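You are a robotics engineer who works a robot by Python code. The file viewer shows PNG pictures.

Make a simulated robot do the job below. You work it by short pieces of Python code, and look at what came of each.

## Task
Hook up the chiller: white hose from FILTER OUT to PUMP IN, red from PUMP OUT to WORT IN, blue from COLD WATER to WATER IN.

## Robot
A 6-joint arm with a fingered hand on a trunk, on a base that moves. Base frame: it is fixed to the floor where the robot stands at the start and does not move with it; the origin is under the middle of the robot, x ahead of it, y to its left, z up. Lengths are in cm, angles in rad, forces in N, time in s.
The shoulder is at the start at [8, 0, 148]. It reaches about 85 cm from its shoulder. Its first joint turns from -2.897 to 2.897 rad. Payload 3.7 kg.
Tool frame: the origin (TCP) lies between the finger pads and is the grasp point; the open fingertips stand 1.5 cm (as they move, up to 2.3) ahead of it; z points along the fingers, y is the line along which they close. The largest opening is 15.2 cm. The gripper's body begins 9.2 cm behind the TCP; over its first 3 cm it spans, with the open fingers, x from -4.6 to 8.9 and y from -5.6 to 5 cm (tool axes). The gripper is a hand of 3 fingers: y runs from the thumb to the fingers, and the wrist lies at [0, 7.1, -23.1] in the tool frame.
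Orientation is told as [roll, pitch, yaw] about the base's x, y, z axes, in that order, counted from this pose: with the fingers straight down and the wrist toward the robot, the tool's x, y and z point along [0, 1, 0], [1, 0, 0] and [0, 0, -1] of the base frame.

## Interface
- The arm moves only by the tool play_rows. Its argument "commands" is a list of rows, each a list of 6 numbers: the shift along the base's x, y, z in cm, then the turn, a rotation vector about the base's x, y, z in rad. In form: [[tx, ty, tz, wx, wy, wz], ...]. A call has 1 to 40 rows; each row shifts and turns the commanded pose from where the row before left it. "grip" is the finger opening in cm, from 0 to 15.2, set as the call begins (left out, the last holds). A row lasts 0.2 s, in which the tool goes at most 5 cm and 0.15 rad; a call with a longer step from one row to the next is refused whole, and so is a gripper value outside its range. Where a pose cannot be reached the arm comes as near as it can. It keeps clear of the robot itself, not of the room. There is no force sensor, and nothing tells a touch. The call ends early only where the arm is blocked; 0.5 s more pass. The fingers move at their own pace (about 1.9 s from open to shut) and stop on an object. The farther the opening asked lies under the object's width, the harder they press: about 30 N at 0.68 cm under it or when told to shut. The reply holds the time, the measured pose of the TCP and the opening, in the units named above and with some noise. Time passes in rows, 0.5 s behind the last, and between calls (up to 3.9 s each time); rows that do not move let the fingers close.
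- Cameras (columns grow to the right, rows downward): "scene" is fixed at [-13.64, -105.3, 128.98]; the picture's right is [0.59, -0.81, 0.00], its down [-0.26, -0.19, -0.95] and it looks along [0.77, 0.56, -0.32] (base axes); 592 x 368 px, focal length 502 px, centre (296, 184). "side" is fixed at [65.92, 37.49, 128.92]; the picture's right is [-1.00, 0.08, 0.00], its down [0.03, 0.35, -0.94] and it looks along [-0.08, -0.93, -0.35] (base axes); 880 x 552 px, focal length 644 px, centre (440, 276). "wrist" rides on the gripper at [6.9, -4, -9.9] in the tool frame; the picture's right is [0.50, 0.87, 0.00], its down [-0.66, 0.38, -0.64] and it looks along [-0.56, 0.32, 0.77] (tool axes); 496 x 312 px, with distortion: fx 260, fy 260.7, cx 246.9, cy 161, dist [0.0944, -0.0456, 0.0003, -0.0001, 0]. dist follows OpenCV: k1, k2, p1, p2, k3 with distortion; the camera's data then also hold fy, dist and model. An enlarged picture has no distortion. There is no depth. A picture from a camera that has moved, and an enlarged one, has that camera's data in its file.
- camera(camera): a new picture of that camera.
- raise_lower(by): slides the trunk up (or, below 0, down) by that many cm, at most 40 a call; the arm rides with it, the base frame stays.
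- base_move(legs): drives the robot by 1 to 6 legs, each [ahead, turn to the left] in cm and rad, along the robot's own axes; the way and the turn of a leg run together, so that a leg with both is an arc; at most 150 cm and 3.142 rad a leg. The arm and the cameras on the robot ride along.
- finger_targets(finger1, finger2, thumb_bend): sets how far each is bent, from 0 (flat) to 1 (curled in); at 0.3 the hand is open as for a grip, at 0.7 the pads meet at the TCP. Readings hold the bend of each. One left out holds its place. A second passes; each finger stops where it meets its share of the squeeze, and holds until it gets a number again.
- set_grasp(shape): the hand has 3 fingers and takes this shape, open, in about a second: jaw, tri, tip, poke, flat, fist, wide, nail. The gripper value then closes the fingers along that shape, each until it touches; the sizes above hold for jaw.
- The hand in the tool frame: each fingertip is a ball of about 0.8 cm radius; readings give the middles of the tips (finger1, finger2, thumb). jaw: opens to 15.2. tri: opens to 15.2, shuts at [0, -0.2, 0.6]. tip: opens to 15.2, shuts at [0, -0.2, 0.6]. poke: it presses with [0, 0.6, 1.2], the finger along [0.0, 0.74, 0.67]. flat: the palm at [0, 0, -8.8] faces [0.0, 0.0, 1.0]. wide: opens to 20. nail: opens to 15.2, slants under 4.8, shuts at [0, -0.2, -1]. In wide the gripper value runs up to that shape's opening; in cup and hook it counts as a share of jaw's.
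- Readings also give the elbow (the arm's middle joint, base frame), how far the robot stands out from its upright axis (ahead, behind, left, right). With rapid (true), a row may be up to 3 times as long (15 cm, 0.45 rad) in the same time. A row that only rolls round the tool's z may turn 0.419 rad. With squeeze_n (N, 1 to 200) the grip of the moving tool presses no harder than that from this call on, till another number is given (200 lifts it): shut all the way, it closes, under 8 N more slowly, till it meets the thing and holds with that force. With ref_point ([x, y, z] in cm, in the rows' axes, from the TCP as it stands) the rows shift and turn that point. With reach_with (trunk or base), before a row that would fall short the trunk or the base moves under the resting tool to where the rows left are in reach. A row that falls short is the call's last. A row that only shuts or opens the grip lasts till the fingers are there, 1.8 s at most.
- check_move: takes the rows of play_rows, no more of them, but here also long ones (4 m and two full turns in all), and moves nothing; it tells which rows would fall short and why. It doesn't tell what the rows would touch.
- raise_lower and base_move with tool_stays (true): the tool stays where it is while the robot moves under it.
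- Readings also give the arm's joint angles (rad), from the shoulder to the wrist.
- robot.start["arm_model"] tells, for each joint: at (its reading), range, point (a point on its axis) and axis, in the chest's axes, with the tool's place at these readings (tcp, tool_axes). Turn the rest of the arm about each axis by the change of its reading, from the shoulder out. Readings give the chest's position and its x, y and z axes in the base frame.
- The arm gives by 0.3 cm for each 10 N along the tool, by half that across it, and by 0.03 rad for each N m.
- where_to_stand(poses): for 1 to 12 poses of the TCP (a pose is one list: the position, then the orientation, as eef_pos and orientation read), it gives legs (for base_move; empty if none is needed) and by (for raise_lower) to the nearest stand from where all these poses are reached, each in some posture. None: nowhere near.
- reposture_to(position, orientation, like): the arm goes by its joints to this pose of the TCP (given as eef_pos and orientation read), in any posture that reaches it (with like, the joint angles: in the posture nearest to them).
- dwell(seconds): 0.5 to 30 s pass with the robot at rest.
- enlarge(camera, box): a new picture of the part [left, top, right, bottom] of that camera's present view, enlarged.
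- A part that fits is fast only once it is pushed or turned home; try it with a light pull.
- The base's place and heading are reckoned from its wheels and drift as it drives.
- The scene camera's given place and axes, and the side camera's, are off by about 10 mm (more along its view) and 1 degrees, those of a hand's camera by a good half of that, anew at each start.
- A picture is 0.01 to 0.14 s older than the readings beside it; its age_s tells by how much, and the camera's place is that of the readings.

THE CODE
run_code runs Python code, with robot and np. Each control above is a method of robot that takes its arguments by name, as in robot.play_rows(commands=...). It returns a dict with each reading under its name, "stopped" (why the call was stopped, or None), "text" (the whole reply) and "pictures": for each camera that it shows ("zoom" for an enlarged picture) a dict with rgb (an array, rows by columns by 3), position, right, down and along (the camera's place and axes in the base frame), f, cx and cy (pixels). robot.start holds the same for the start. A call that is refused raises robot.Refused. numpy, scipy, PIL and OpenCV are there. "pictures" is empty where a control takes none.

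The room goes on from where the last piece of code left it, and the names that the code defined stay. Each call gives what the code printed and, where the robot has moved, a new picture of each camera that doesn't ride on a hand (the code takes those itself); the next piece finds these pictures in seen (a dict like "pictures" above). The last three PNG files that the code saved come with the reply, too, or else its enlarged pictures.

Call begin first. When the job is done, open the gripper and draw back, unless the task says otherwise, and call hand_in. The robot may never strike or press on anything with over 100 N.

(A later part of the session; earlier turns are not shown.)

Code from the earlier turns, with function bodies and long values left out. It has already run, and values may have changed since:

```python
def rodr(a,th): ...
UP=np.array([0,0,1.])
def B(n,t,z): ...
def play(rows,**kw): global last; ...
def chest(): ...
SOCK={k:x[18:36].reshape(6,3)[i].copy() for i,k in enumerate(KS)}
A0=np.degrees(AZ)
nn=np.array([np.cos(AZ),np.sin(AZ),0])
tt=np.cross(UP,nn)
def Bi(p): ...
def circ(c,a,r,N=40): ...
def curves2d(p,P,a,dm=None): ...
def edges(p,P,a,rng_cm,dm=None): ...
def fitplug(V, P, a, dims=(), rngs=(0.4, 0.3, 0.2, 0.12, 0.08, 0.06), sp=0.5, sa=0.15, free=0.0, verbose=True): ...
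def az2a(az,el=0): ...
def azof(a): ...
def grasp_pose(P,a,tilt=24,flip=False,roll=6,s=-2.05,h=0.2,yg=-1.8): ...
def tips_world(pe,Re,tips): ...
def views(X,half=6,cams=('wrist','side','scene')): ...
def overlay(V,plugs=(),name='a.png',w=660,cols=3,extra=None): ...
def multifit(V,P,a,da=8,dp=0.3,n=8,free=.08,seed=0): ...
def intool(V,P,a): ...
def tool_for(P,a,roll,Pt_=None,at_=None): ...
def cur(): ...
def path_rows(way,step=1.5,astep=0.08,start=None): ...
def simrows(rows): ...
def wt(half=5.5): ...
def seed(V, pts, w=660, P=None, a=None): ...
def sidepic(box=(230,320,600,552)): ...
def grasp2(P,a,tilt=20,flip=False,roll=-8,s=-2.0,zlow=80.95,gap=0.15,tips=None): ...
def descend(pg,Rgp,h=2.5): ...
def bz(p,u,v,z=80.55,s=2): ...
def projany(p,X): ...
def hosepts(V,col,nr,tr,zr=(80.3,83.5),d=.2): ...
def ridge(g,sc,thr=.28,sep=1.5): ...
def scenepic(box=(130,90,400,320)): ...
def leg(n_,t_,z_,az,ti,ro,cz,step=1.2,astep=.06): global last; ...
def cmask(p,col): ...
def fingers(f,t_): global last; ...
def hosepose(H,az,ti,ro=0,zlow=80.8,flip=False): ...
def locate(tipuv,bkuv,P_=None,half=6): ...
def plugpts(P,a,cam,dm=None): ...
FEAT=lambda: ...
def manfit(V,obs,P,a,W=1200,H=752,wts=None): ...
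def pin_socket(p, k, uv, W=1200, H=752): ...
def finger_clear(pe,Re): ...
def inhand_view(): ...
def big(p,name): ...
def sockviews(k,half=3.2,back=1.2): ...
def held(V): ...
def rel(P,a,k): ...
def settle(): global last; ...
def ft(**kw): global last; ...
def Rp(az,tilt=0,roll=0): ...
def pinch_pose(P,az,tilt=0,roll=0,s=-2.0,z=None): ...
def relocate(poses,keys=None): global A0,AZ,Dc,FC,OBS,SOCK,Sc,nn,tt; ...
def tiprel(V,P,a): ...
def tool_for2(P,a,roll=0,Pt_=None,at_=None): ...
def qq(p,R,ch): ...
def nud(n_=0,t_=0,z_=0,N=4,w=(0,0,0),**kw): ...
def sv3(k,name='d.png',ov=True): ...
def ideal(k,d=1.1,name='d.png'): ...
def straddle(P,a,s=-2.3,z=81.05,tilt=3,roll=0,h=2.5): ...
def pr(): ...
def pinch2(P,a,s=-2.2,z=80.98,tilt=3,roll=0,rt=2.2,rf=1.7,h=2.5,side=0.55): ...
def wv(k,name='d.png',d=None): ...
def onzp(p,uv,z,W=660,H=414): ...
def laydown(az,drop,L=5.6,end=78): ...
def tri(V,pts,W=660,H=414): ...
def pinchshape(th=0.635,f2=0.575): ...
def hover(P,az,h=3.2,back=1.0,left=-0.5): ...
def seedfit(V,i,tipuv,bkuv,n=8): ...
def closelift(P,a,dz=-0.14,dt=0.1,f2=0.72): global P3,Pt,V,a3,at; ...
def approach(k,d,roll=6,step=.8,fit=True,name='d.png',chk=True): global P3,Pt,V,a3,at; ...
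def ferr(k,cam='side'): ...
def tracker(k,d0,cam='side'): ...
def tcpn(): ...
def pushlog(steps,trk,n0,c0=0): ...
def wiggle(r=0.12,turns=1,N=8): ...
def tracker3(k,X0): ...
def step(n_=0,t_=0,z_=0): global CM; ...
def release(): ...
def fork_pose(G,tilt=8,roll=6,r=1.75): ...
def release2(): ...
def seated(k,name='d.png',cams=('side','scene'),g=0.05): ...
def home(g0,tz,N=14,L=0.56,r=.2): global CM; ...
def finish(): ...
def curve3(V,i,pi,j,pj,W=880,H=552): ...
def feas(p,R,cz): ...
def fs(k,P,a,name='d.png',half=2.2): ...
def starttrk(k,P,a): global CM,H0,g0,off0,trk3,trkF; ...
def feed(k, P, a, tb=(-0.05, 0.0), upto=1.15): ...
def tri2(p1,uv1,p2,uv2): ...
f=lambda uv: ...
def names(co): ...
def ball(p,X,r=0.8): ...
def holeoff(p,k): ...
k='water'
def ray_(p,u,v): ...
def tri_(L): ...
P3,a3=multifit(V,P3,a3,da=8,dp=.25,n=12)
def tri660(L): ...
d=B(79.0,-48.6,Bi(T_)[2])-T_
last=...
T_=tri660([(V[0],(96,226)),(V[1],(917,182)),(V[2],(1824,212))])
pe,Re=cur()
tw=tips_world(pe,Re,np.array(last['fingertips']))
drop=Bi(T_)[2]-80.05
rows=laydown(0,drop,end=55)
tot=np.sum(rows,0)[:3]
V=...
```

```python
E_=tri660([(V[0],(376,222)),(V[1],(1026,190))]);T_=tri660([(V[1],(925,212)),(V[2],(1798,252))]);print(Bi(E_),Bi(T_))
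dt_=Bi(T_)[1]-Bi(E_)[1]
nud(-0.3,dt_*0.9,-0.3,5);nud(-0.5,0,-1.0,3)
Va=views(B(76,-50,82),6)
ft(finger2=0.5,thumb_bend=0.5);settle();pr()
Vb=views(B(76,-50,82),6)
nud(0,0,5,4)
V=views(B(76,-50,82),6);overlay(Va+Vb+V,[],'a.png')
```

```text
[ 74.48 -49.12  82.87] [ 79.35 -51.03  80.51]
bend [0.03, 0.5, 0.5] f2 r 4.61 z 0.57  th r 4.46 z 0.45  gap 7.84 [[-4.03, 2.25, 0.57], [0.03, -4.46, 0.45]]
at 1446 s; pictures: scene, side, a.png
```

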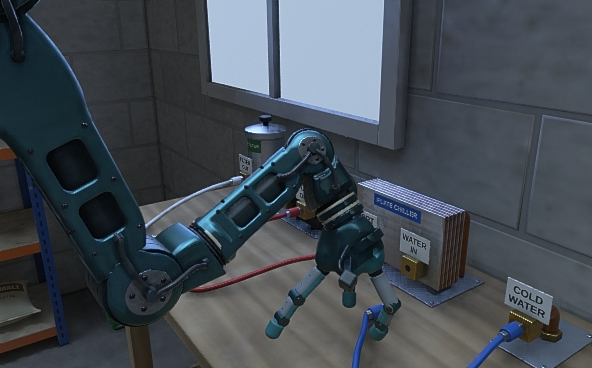

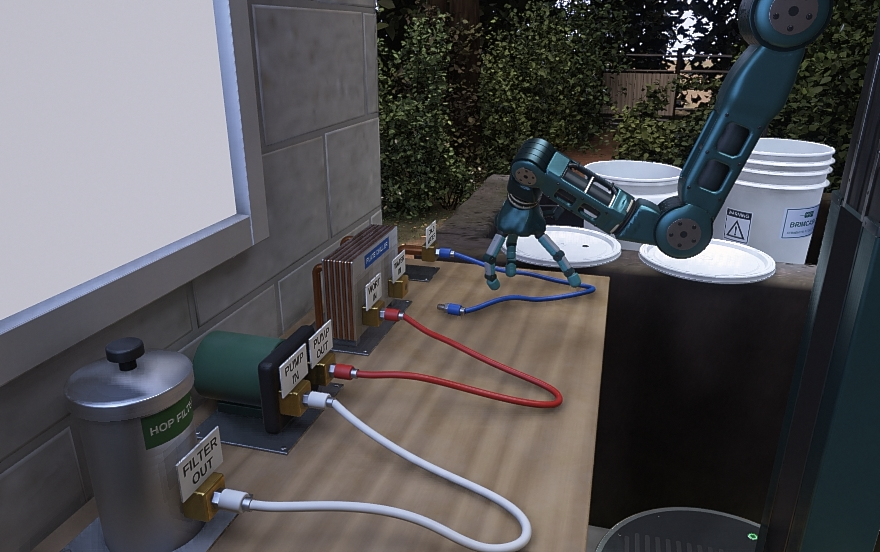

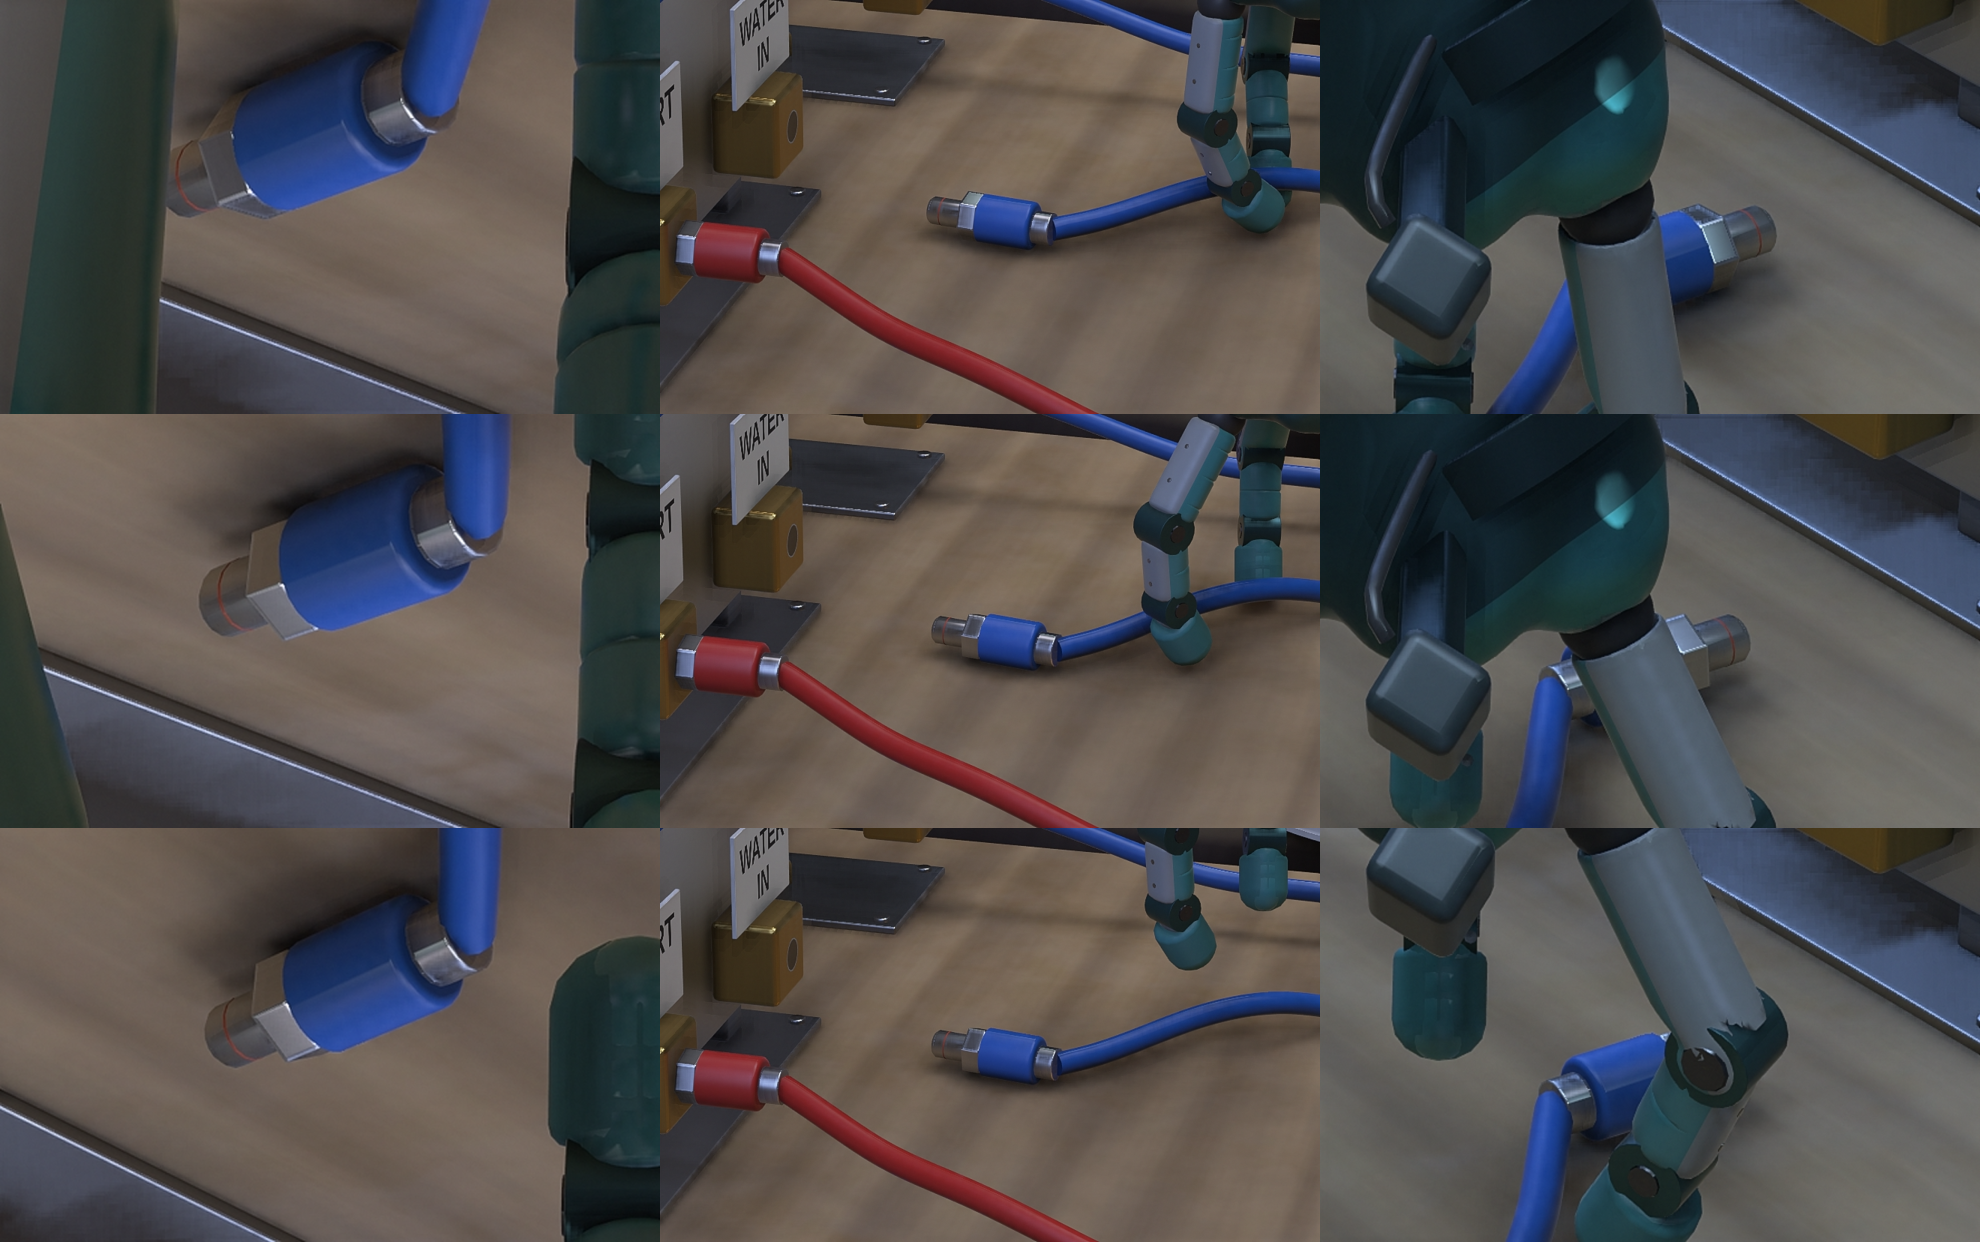

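```python
P2,a2=seedfit(V,1,(932,1044-828),(1058,1066-828));print(Bi(P2),azof(a2)-A0)
pinchshape();print(chest())
print(hover(P2,azof(a2)-A0))
V=views(P2-1.5*a2,5)
P2,a2=multifit(V,P2,a2,da=3,dp=.2,n=8);tiprel(V,P2,a2)
overlay(V,[(P2,a2)],'a.png')
```

```text
score 164.2 P [ 77.01 -50.23  80.97] az -8.6 el 0.5 n [90, 85, 30] off [0.02, 0.06, 0.08, -0.16, -0.0, 0.1] {}
[ 77.01 -50.23  80.97] -8.577105292533552
bend [0.03, 0.57, 0.63] f2 r 3.34 z 0.60  th r 2.26 z 0.61  gap 4.94 [[-2.87, 1.71, 0.6], [0.07, -2.26, 0.61]]
(-0.45, -54.05, np.float64(-0.3694570004425567), 133.12)
sim ok: rows 7 min margin 0.26 elbow z 100.6 q [-0.15  0.39  1.5  -0.62 -1.66 -1.81]
True
score 138.2 P [ 77.01 -50.39  80.97] az -8.8 el 0.3 n [21, 85, 74] off [0.01, 0.02, 0.06, -0.1, -0.02, 0.03] {}
  s -15.77 lat 0.86 up 4.30  r 4.38
  s -2.37 lat 2.67 up 3.72  r 4.58
  s -3.34 lat -2.14 up 3.17  r 3.82
at 1451 s; pictures: scene, side, a.png
```

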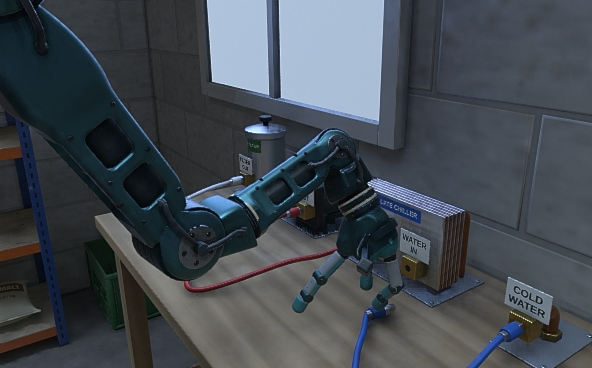

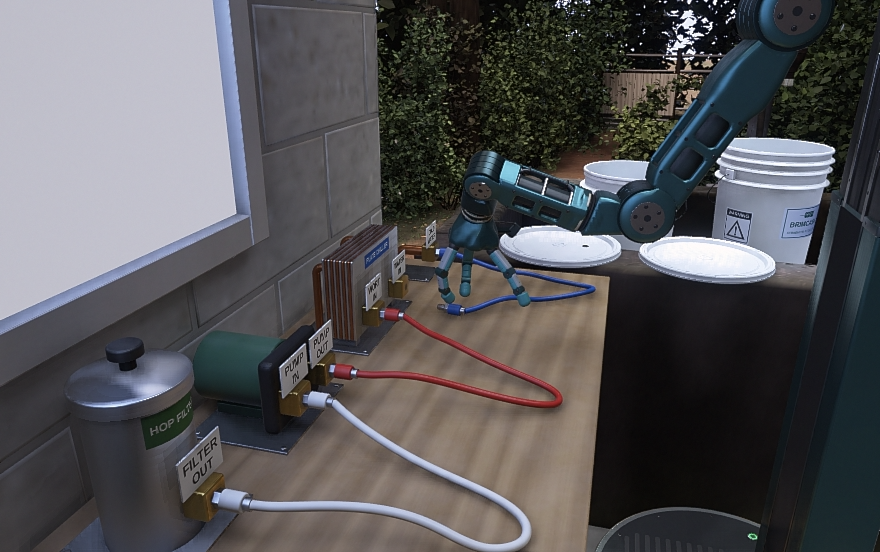

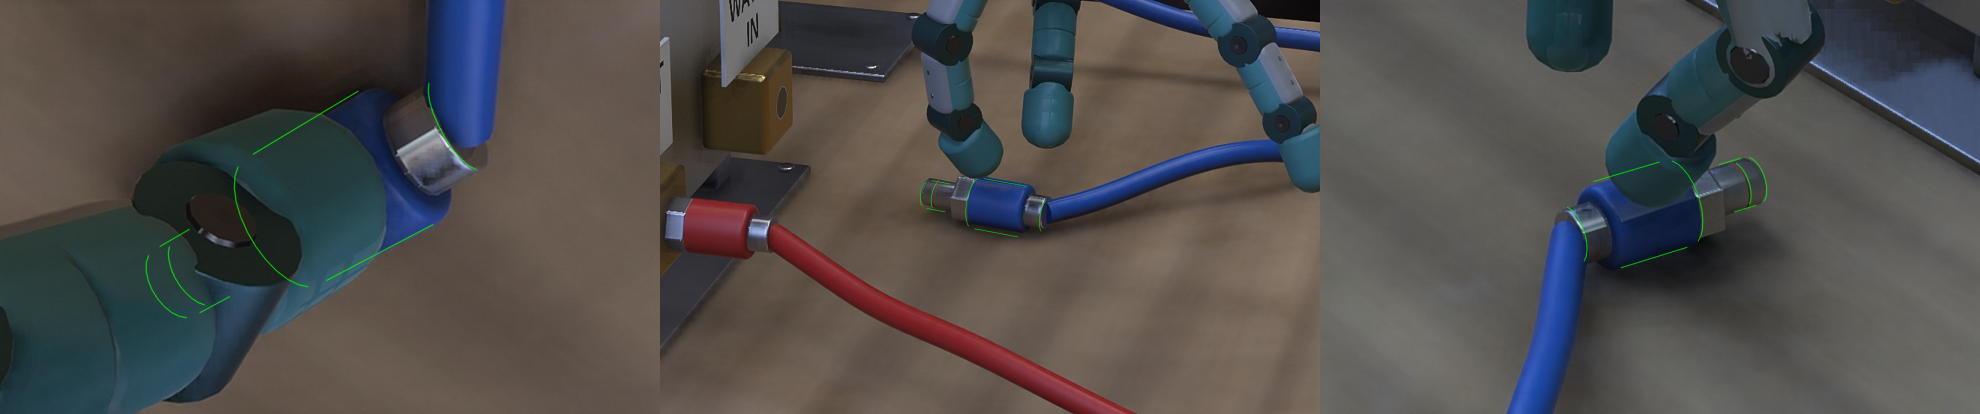

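```python
P2=B(77.01,-50.35,80.97)
r=pinch2(P2,a2,s=-2.35,z=80.98,tilt=5.5,roll=3.5,rt=2.2,rf=1.4,h=2.5,side=0.55)
V=views(P2-1.5*a2,4.5)
P2,a2=multifit(V,P2,a2,da=3,dp=.2,n=8);tiprel(V,P2,a2);pr()
overlay(V,[(P2,a2)],'a.png',w=880,cols=2)
```

```text
sim ok: rows 2 min margin 0.36 elbow z 103.2 q [-0.16  0.42  1.41 -0.67 -1.64 -1.73]
dz -7.3 off [0.08 0.01 0.07]
[[ 62.84 -46.24  81.76]
 [ 76.36 -47.05  81.34]
 [ 74.56 -51.51  80.82]]
score 69.0 P [ 76.78 -50.16  80.82] az -6.2 el -2.8 n [24, 31, 30] off [0.03, -0.02, -0.02, -0.05, 0.01, 0.04] {}
  s -14.31 lat 2.38 up 0.24  r 2.39
  s -0.78 lat 3.04 up 0.48  r 3.08
  s -2.06 lat -1.59 up -0.10  r 1.59
bend [0.03, 0.57, 0.64] f2 r 3.34 z 0.60  th r 2.19 z 0.74  gap 4.84 [[-2.87, 1.71, 0.6], [-0.01, -2.19, 0.74]]
at 1453 s; pictures: scene, side, a.png
```

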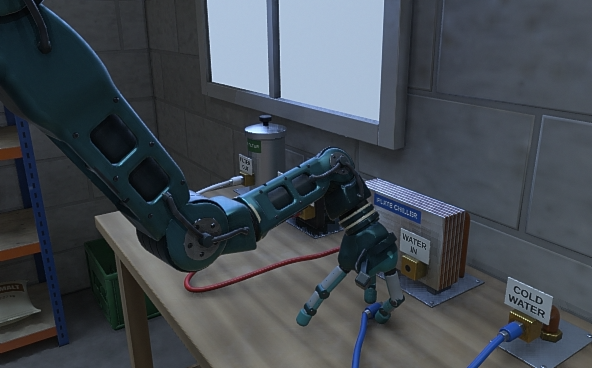

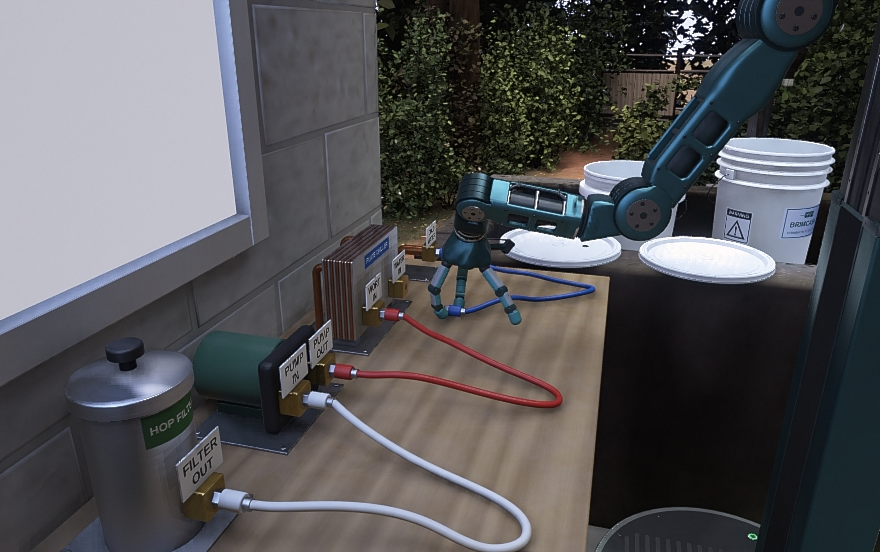

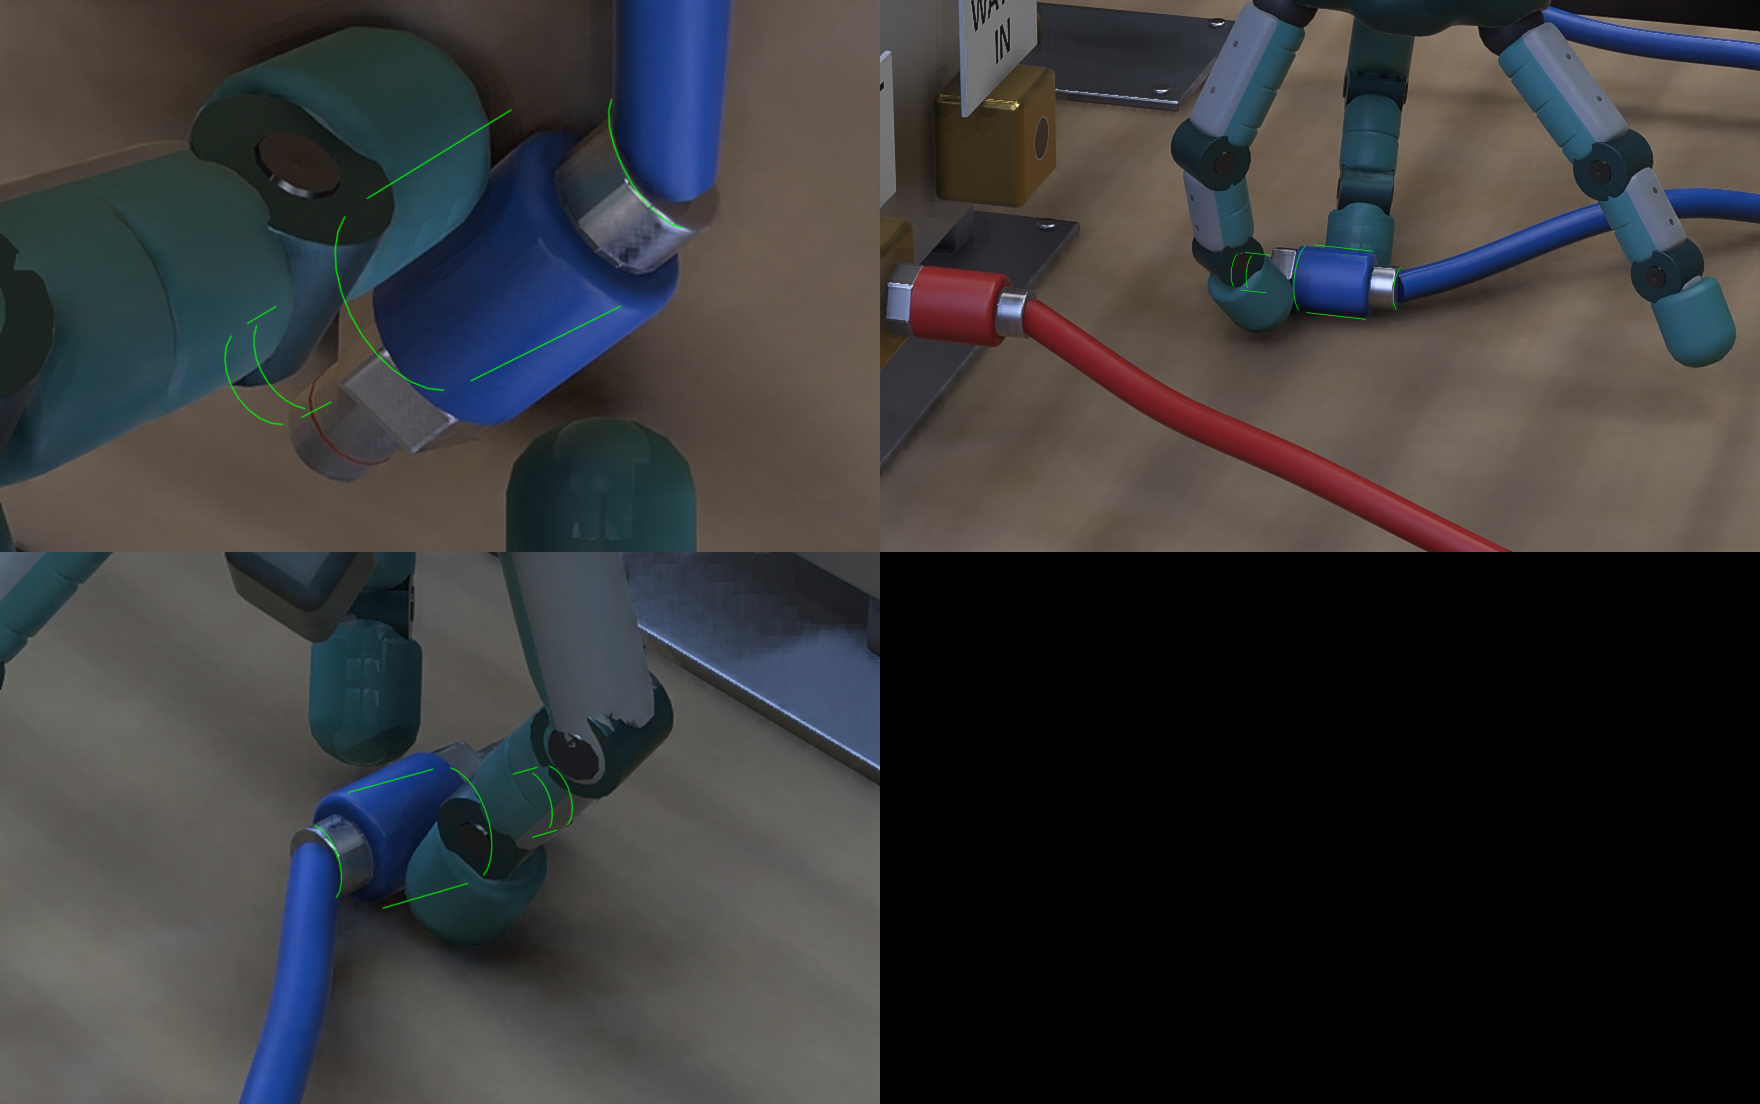

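```python
tipX=onzp(V[0],(345,428),81.0,880,552);endX=tri_([(V[0],(668,170)),(V[1],(1400-880,286)),(V[2],(316,868-552))])
print(Bi(tipX),Bi(endX));a0=tipX-endX;a0[2]=0;a0/=np.linalg.norm(a0);P0=endX+4.0*a0
P2,a2=multifit(V,P0,a0,da=5,dp=.2,n=12);tiprel(V,P2,a2);pr()
overlay(V,[(P2,a2)],'a.png',w=880,cols=2)
```

```text
[ 78.11 -49.3   81.  ] [ 72.8  -49.69  81.03]
score 120.5 P [ 76.9  -49.38  80.91] az 2.1 el 0.8 n [76, 41, 28] off [0.03, 0.02, 0.0, -0.05, 0.0, 0.04] {}
  s -13.92 lat 3.65 up 1.04  r 3.80
  s -0.46 lat 2.35 up 0.43  r 2.39
  s -2.42 lat -2.04 up -0.05  r 2.04
bend [0.03, 0.57, 0.64] f2 r 3.34 z 0.60  th r 2.19 z 0.74  gap 4.84 [[-2.87, 1.71, 0.6], [-0.01, -2.19, 0.74]]
at 1453 s; pictures: a.png
```

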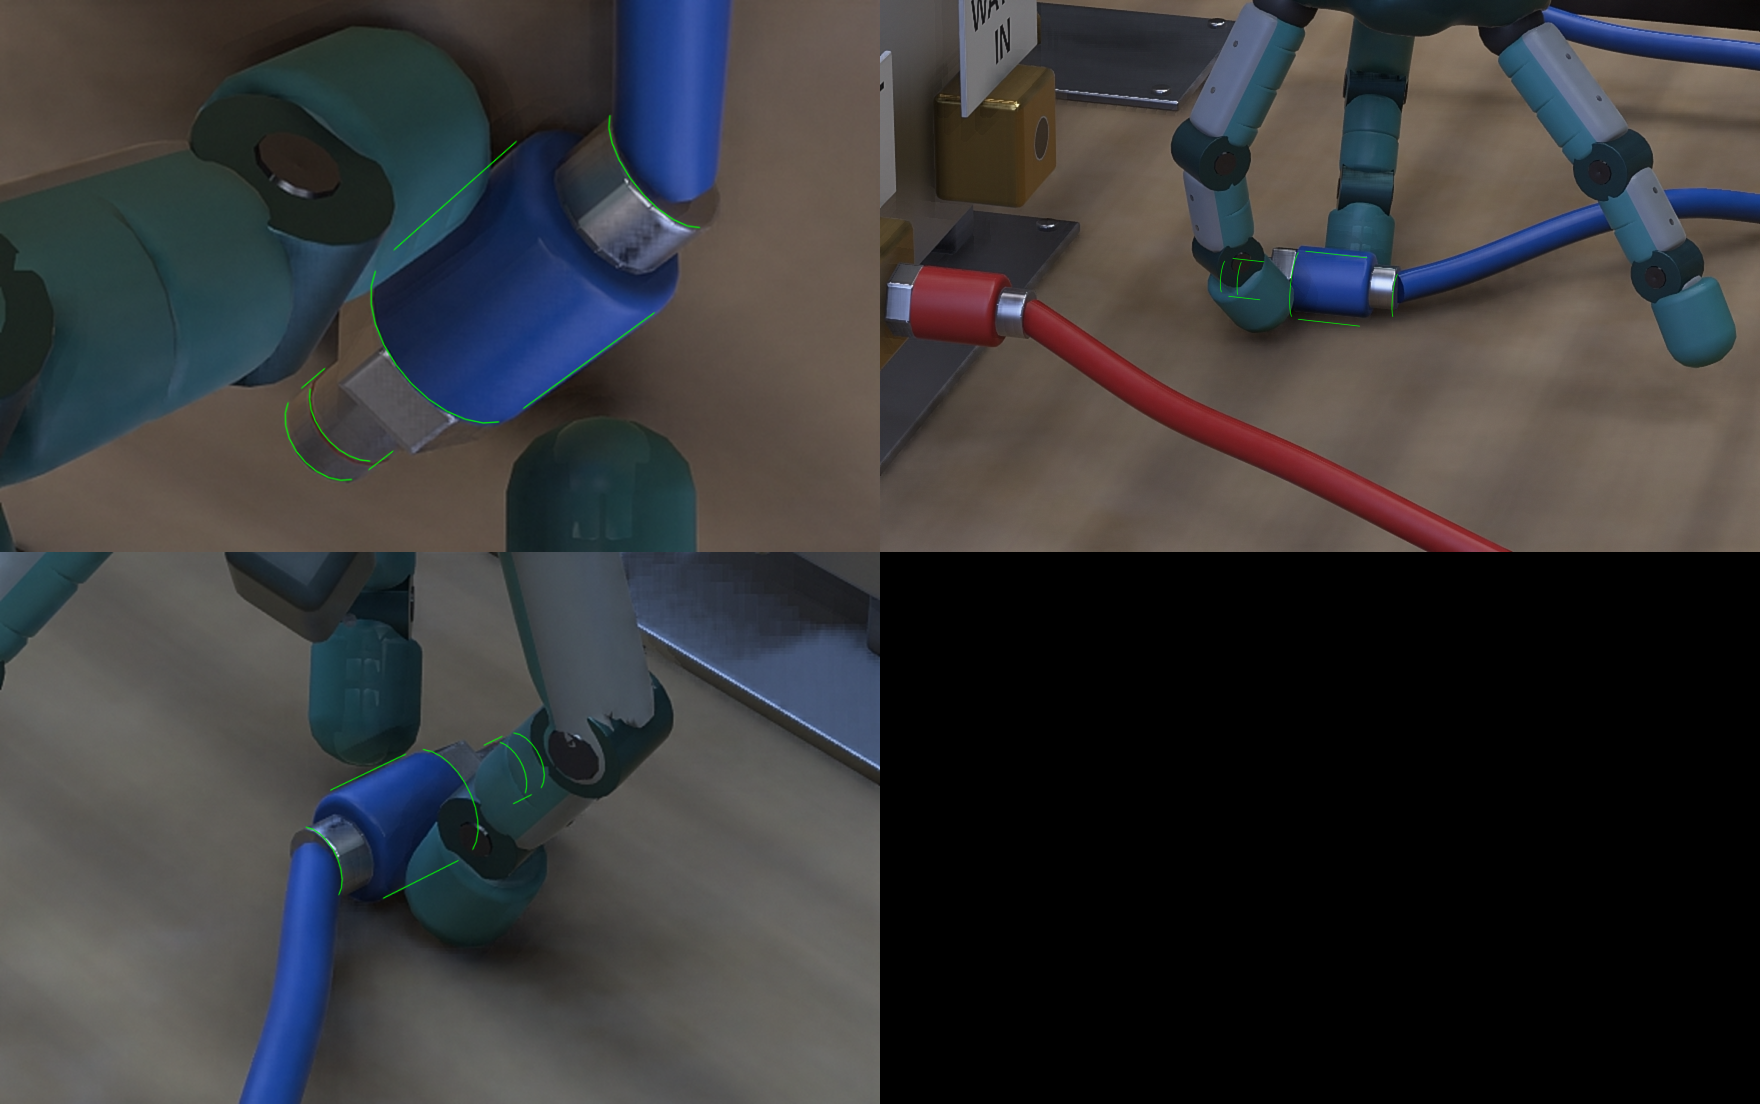

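```python
pe,Re=cur();tp=np.array(last['fingertips']);TH=pe+Re@tp[2]
Rn=rodr(UP,np.radians(11))@Re;pn=TH+0.1*UP-0.05*tt-Rn@tp[2]
rows=path_rows([(pn,Rn)],step=.3,astep=.04)
if simrows(rows):
    play(rows)
    V=views(P2-1.5*a2,4.5)
    P2,a2=multifit(V,P2,a2,da=4,dp=.2,n=10);tiprel(V,P2,a2);pr()
    pe,Re=V[0]['tool'];print(tips_world(pe,Re,np.array(last['fingertips'])))
    fin=np.array([[0,0,0],[-1.27,.66,.95],[0.05,-2.22,.45]]);lf=np.cross(UP,a2);lf/=np.linalg.norm(lf)
    for t_ in fin[1:]:
        d=pe+Re@t_-P2;print('closed: s %.2f lat %.2f up %.2f'%(d@a2,d@lf,d[2]))
    overlay(V,[(P2,a2)],'a.png',w=880,cols=2)
```

```text
sim ok: rows 5 min margin 0.46 elbow z 102.8 q [-0.15  0.38  1.4  -0.62 -1.47 -1.86]
score 129.6 P [ 76.85 -49.32  80.97] az 3.7 el 1.0 n [72, 41, 45] off [-0.02, 0.07, -0.01, -0.0, -0.06, 0.04] {}
  s -14.62 lat 1.48 up 1.15  r 1.87
  s -1.12 lat 2.33 up 0.49  r 2.38
  s -2.34 lat -2.33 up 0.17  r 2.34
bend [0.03, 0.57, 0.62] f2 r 3.34 z 0.60  th r 2.20 z 0.57  gap 4.83 [[-2.87, 1.71, 0.6], [-0.04, -2.2, 0.57]]
[[ 62.15 -48.77  81.85]
 [ 75.58 -47.07  81.43]
 [ 74.66 -51.79  81.09]]
closed: s -2.20 lat 0.80 up -0.07
closed: s -2.43 lat -2.39 up 0.23
at 1455 s; pictures: scene, side, a.png
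```

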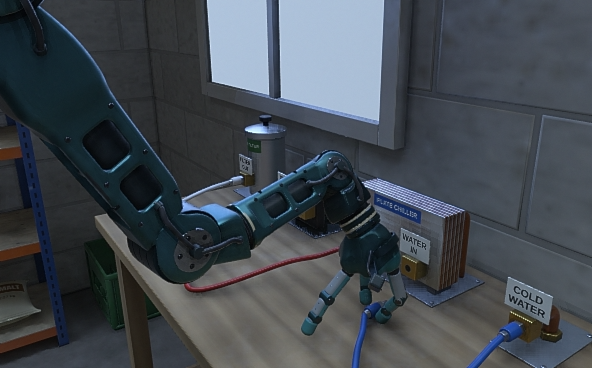

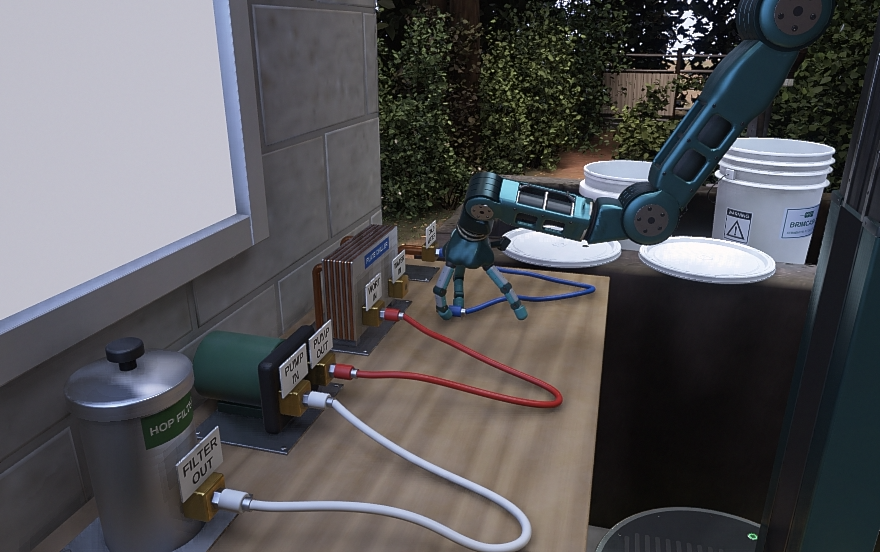

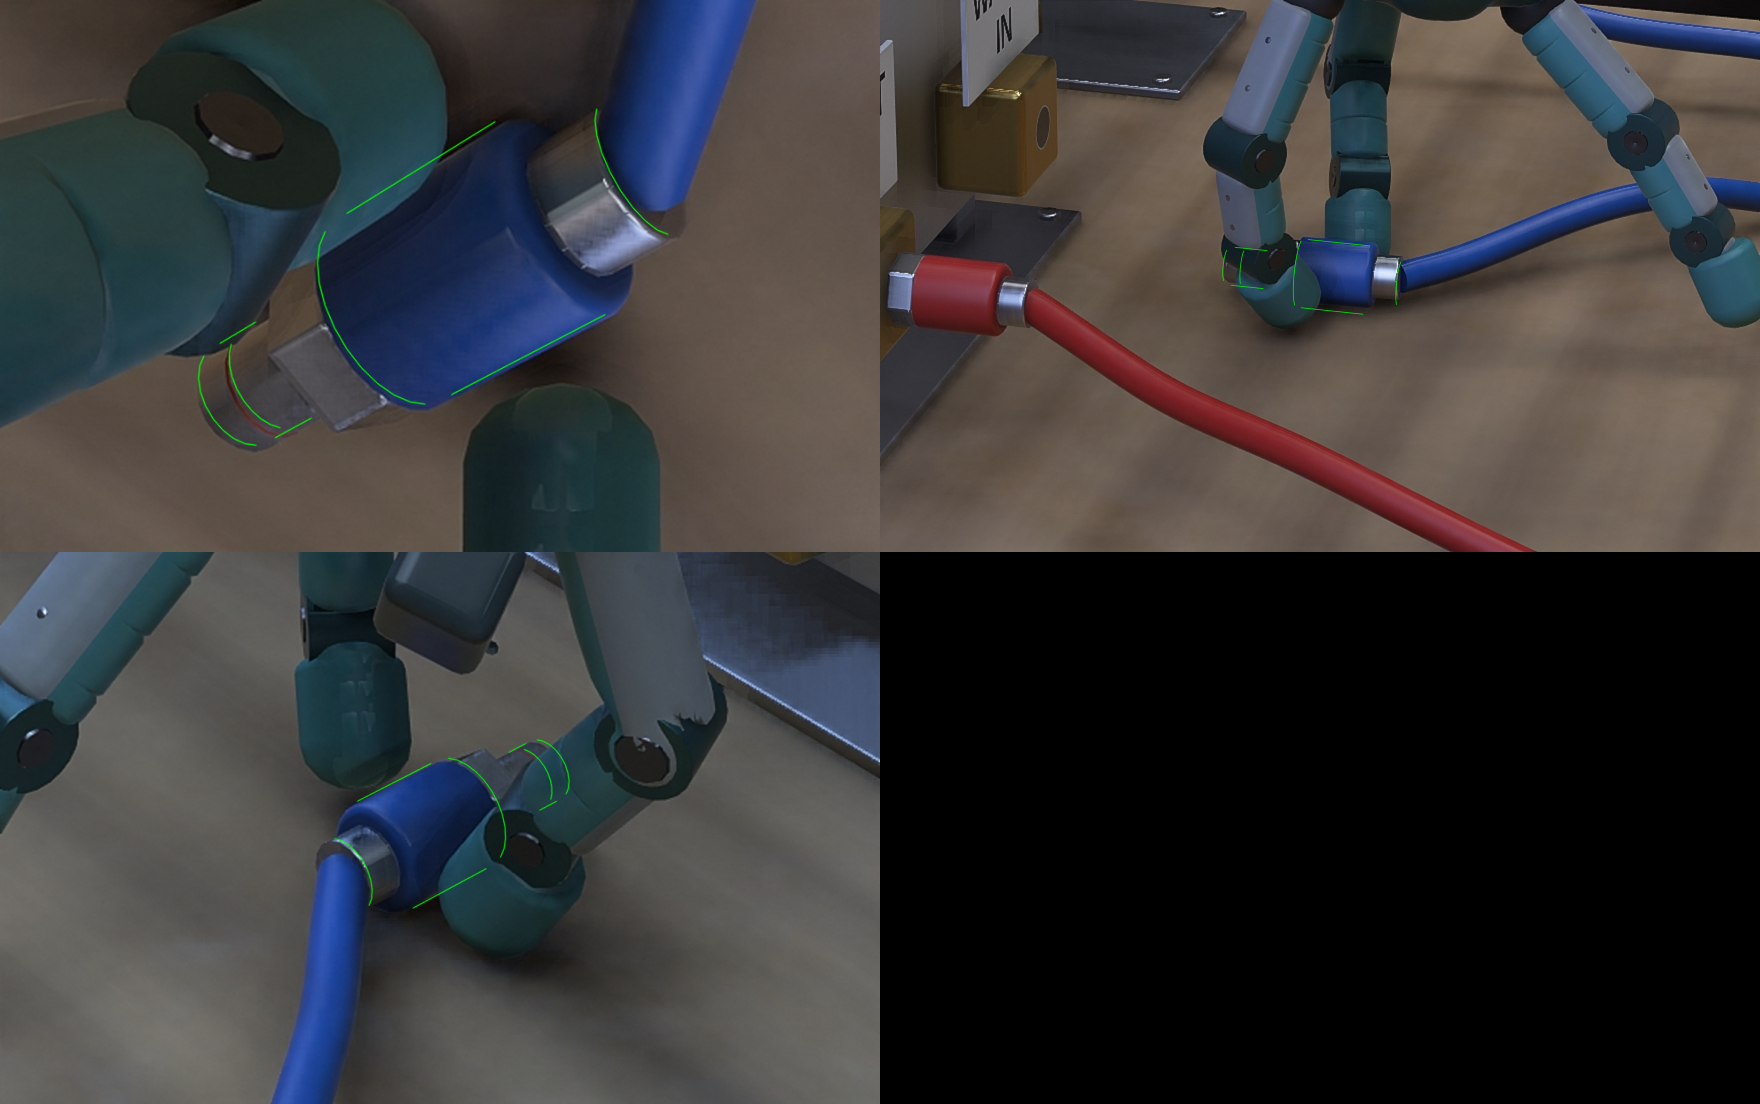

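```python
closelift(P2,a2,dz=-0.18,dt=0.3,f2=0.715)
```

```text
bend [0.03, 0.66, 0.64] f2 r 1.44 z 0.85  th r 2.27 z 0.96  gap 3.19 [[-1.29, 0.64, 0.85], [0.01, -2.27, 0.96]]
bend [0.03, 0.67, 0.63] f2 r 1.18 z 0.95  th r 2.28 z 0.70  gap 2.98 [[-1.07, 0.51, 0.95], [-0.04, -2.28, 0.7]]
[[ 62.12 -48.37  81.94]
 [ 74.46 -48.49  80.96]
 [ 74.67 -51.47  81.05]]
bend [0.03, 0.66, 0.62] f2 r 1.31 z 0.99  th r 2.26 z 0.59  gap 3.18 [[-1.1, 0.72, 0.99], [-0.05, -2.26, 0.59]]
score 93.5 P [ 76.48 -49.32  82.05] az 7.6 el 1.5 n [47, 51, 30] off [0.11, 0.02, 0.05, -0.09, 0.04, 0.1] {}
in tool [-2.81 -1.23  1.09] [-0.953, -0.293, 0.073]
  s -14.36 lat 2.92 up 1.35  r 3.22
  s -2.21 lat 1.37 up -0.00  r 1.37
  s -2.37 lat -1.80 up 0.24  r 1.82
at 1460 s; pictures: scene, side, a.png
```

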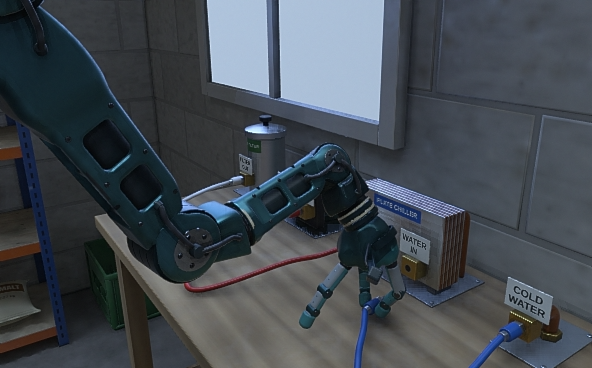

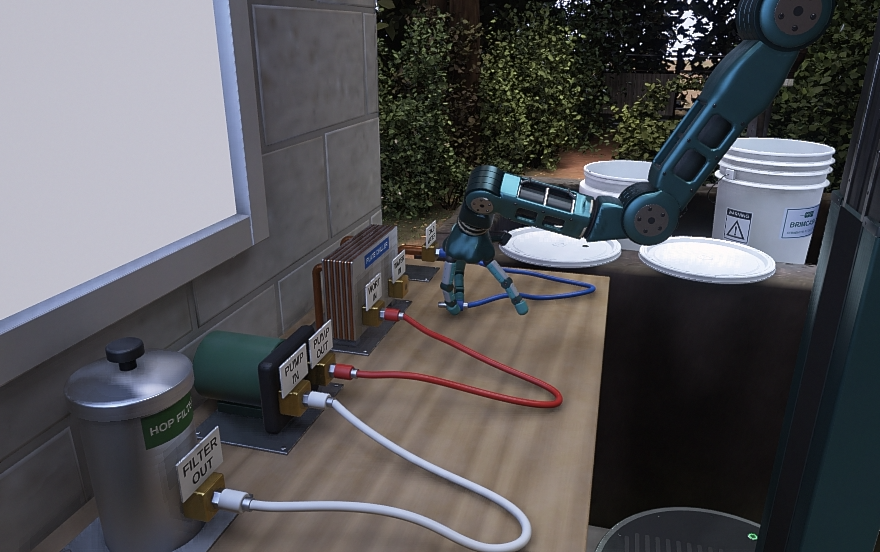

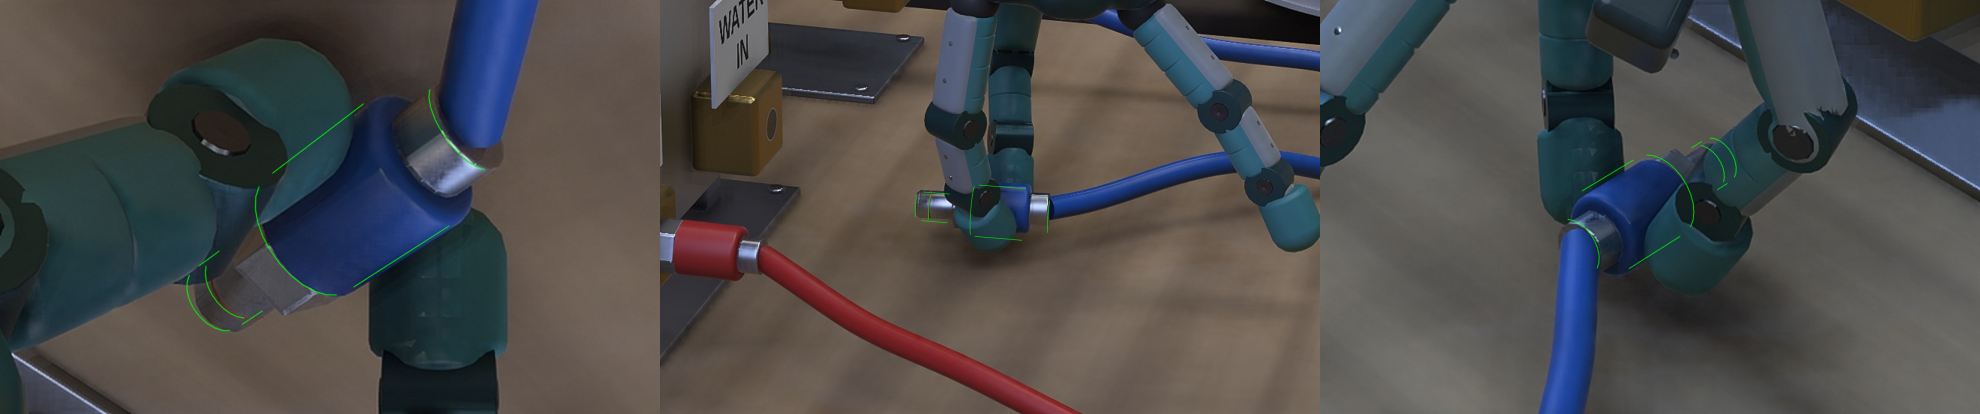

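```python
approach(k,4.0,roll=4,name='a.png')
P3,a3=multifit(V,P3,a3,da=9,dp=.25,n=14,seed=1);rel(P3,a3,k);Pt,at=intool(V,P3,a3);tiprel(V,P3,a3)
overlay(V,[(P3,a3)],'a.png',extra=[circ(SOCK[k],nn,.73)],w=880,cols=2)
```

```text
sim ok: rows 15 min margin 0.36 elbow z 103.1 q [-0.17  0.7   1.02 -0.63 -1.54 -1.71]
bend [0.03, 0.66, 0.62] f2 r 1.31 z 0.99  th r 2.26 z 0.59  gap 3.18 [[-1.1, 0.72, 0.99], [-0.05, -2.26, 0.59]]
score 89.8 P [ 79.94 -47.98  85.76] az 1.6 el -1.1 n [45, 45, 15] off [0.04, 0.07, -0.09, -0.03, 0.04, 0.08] {}
nut [-4.08  0.09  0.25] tip [-2.48  0.14  0.22] az 1.6 el -1.1
in tool [-2.53 -1.25  0.87] [-0.958, -0.268, 0.098]
score 88.7 P [ 79.94 -47.99  85.76] az 1.6 el -1.1 n [45, 46, 15] off [0.04, 0.08, -0.09, -0.03, 0.03, 0.08] {}
nut [-4.08  0.09  0.24] tip [-2.49  0.13  0.21] az 1.6 el -1.1
in tool [-2.53 -1.26  0.87] [-0.958, -0.268, 0.098]
  s -14.02 lat 3.38 up 0.90  r 3.50
  s -1.88 lat 1.54 up -0.20  r 1.55
  s -2.13 lat -1.63 up -0.05  r 1.64
at 1462 s; pictures: scene, side, a.png
```

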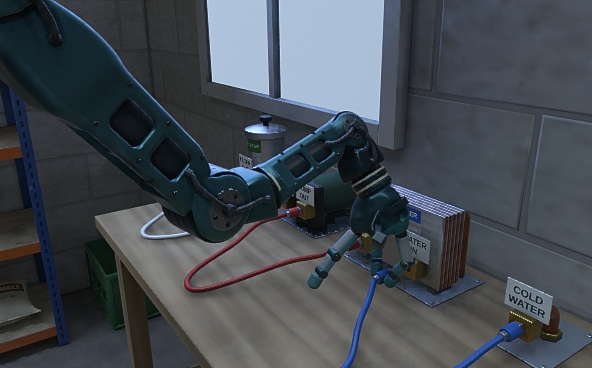

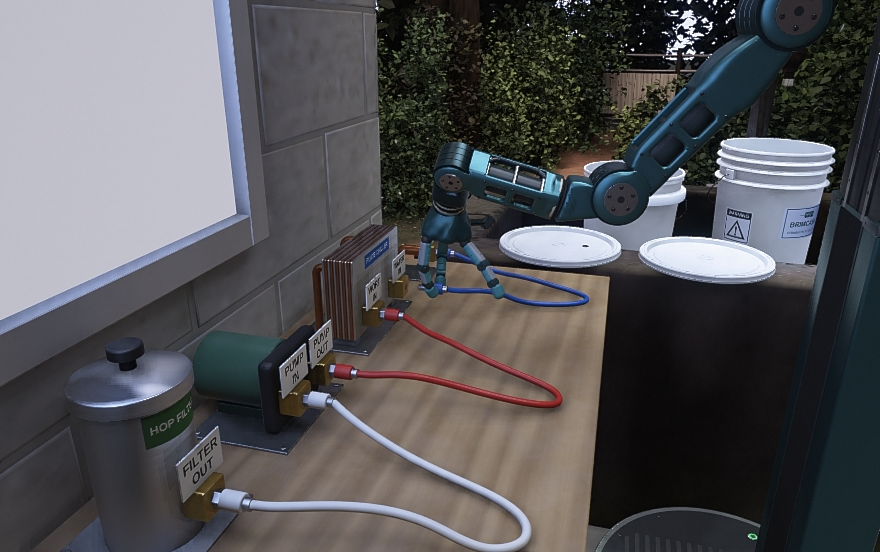

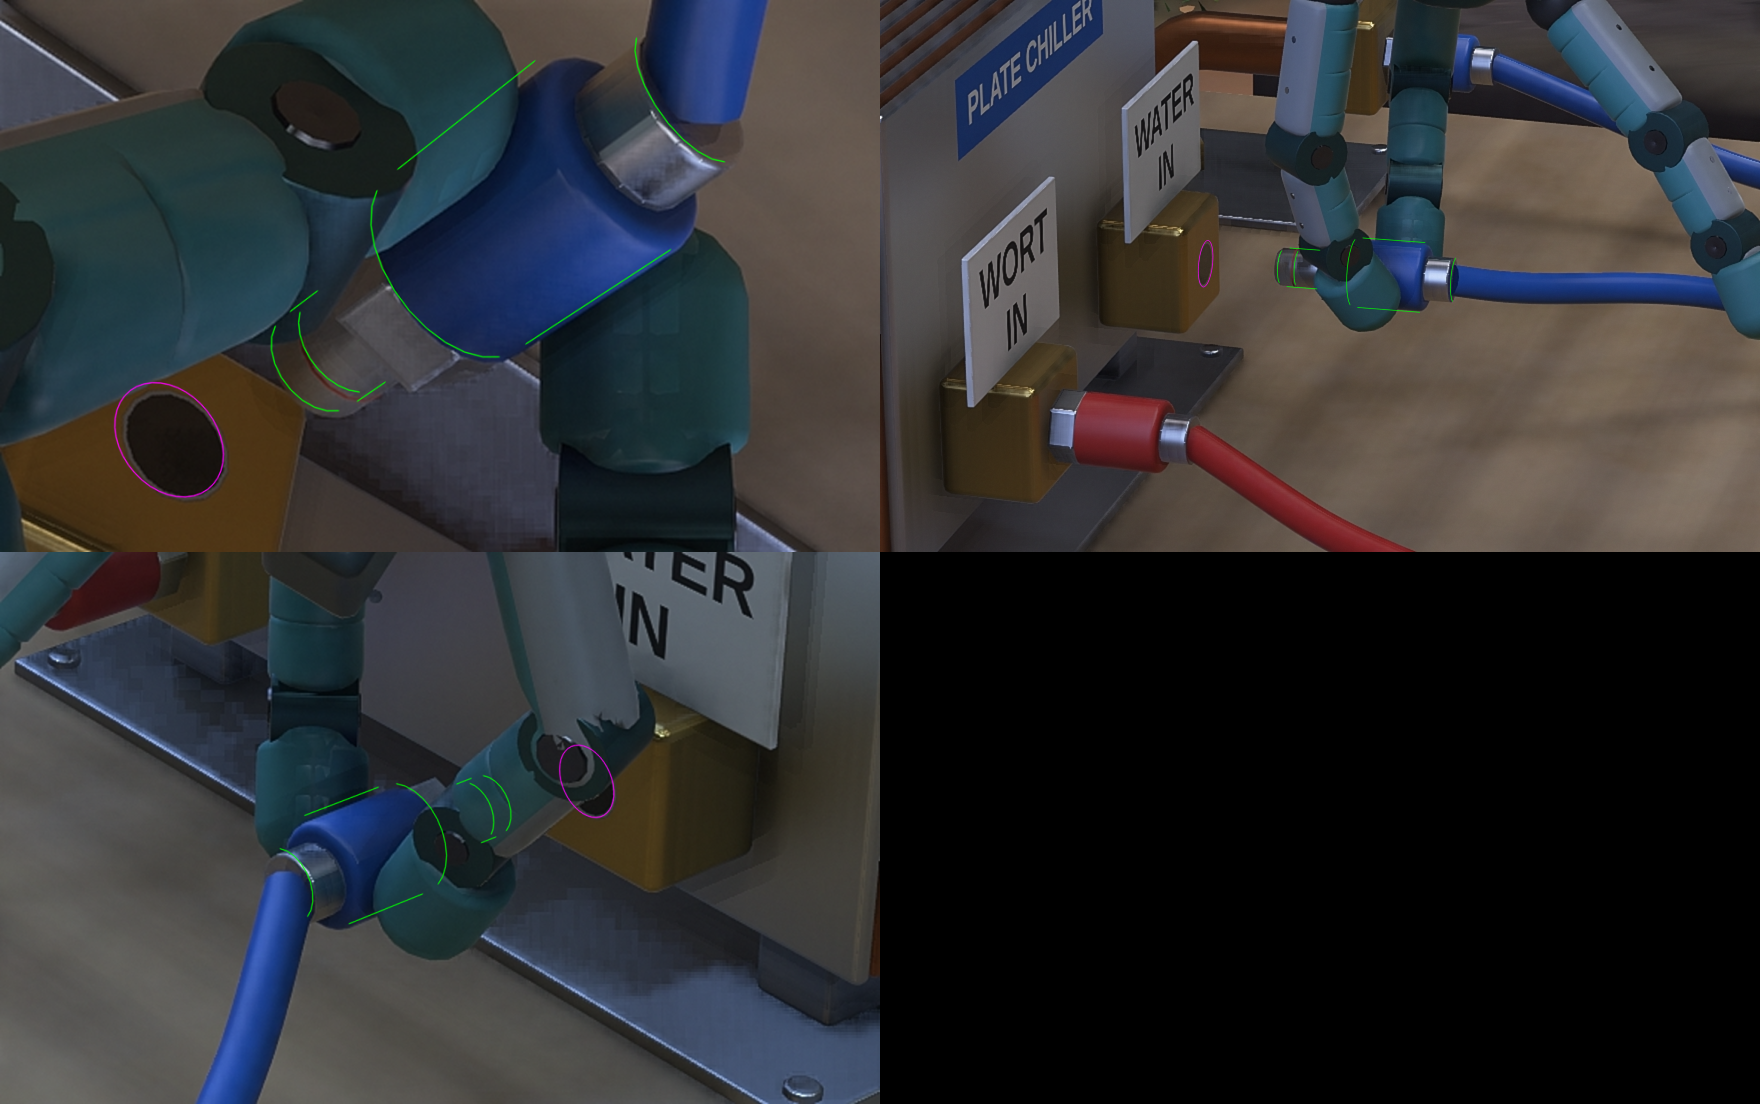

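```python
approach(k,2.35,roll=4,step=.6,name='a.png');P4,a4=fs(k,P3,a3);holeoff(V[0],k)
```

```text
sim ok: rows 8 min margin 0.38 elbow z 106.3 q [-0.17  0.7   1.02 -0.64 -1.53 -1.67]
bend [0.03, 0.66, 0.62] f2 r 1.31 z 0.99  th r 2.26 z 0.59  gap 3.18 [[-1.1, 0.72, 0.99], [-0.05, -2.26, 0.59]]
score 96.9 P [ 81.67 -48.15  85.48] az -0.1 el -0.1 n [46, 45, 15] off [-0.02, 0.04, -0.12, -0.01, 0.0, 0.06] {}
nut [-2.35 -0.07 -0.03] tip [-0.75 -0.07 -0.03] az -0.1 el -0.1
in tool [-2.54 -1.19  0.87] [-0.959, -0.267, 0.097]
score 50.4 P [ 81.75 -48.2   85.42] az -0.9 el -0.8 n [46, 15] off [-0.03, -0.04, -0.04, 0.03] {}
nut [-2.27 -0.12 -0.09] tip [-0.67 -0.15 -0.11] az -0.9 el -0.8
none
at 1463 s; pictures: scene, side, a.png, d.png
```

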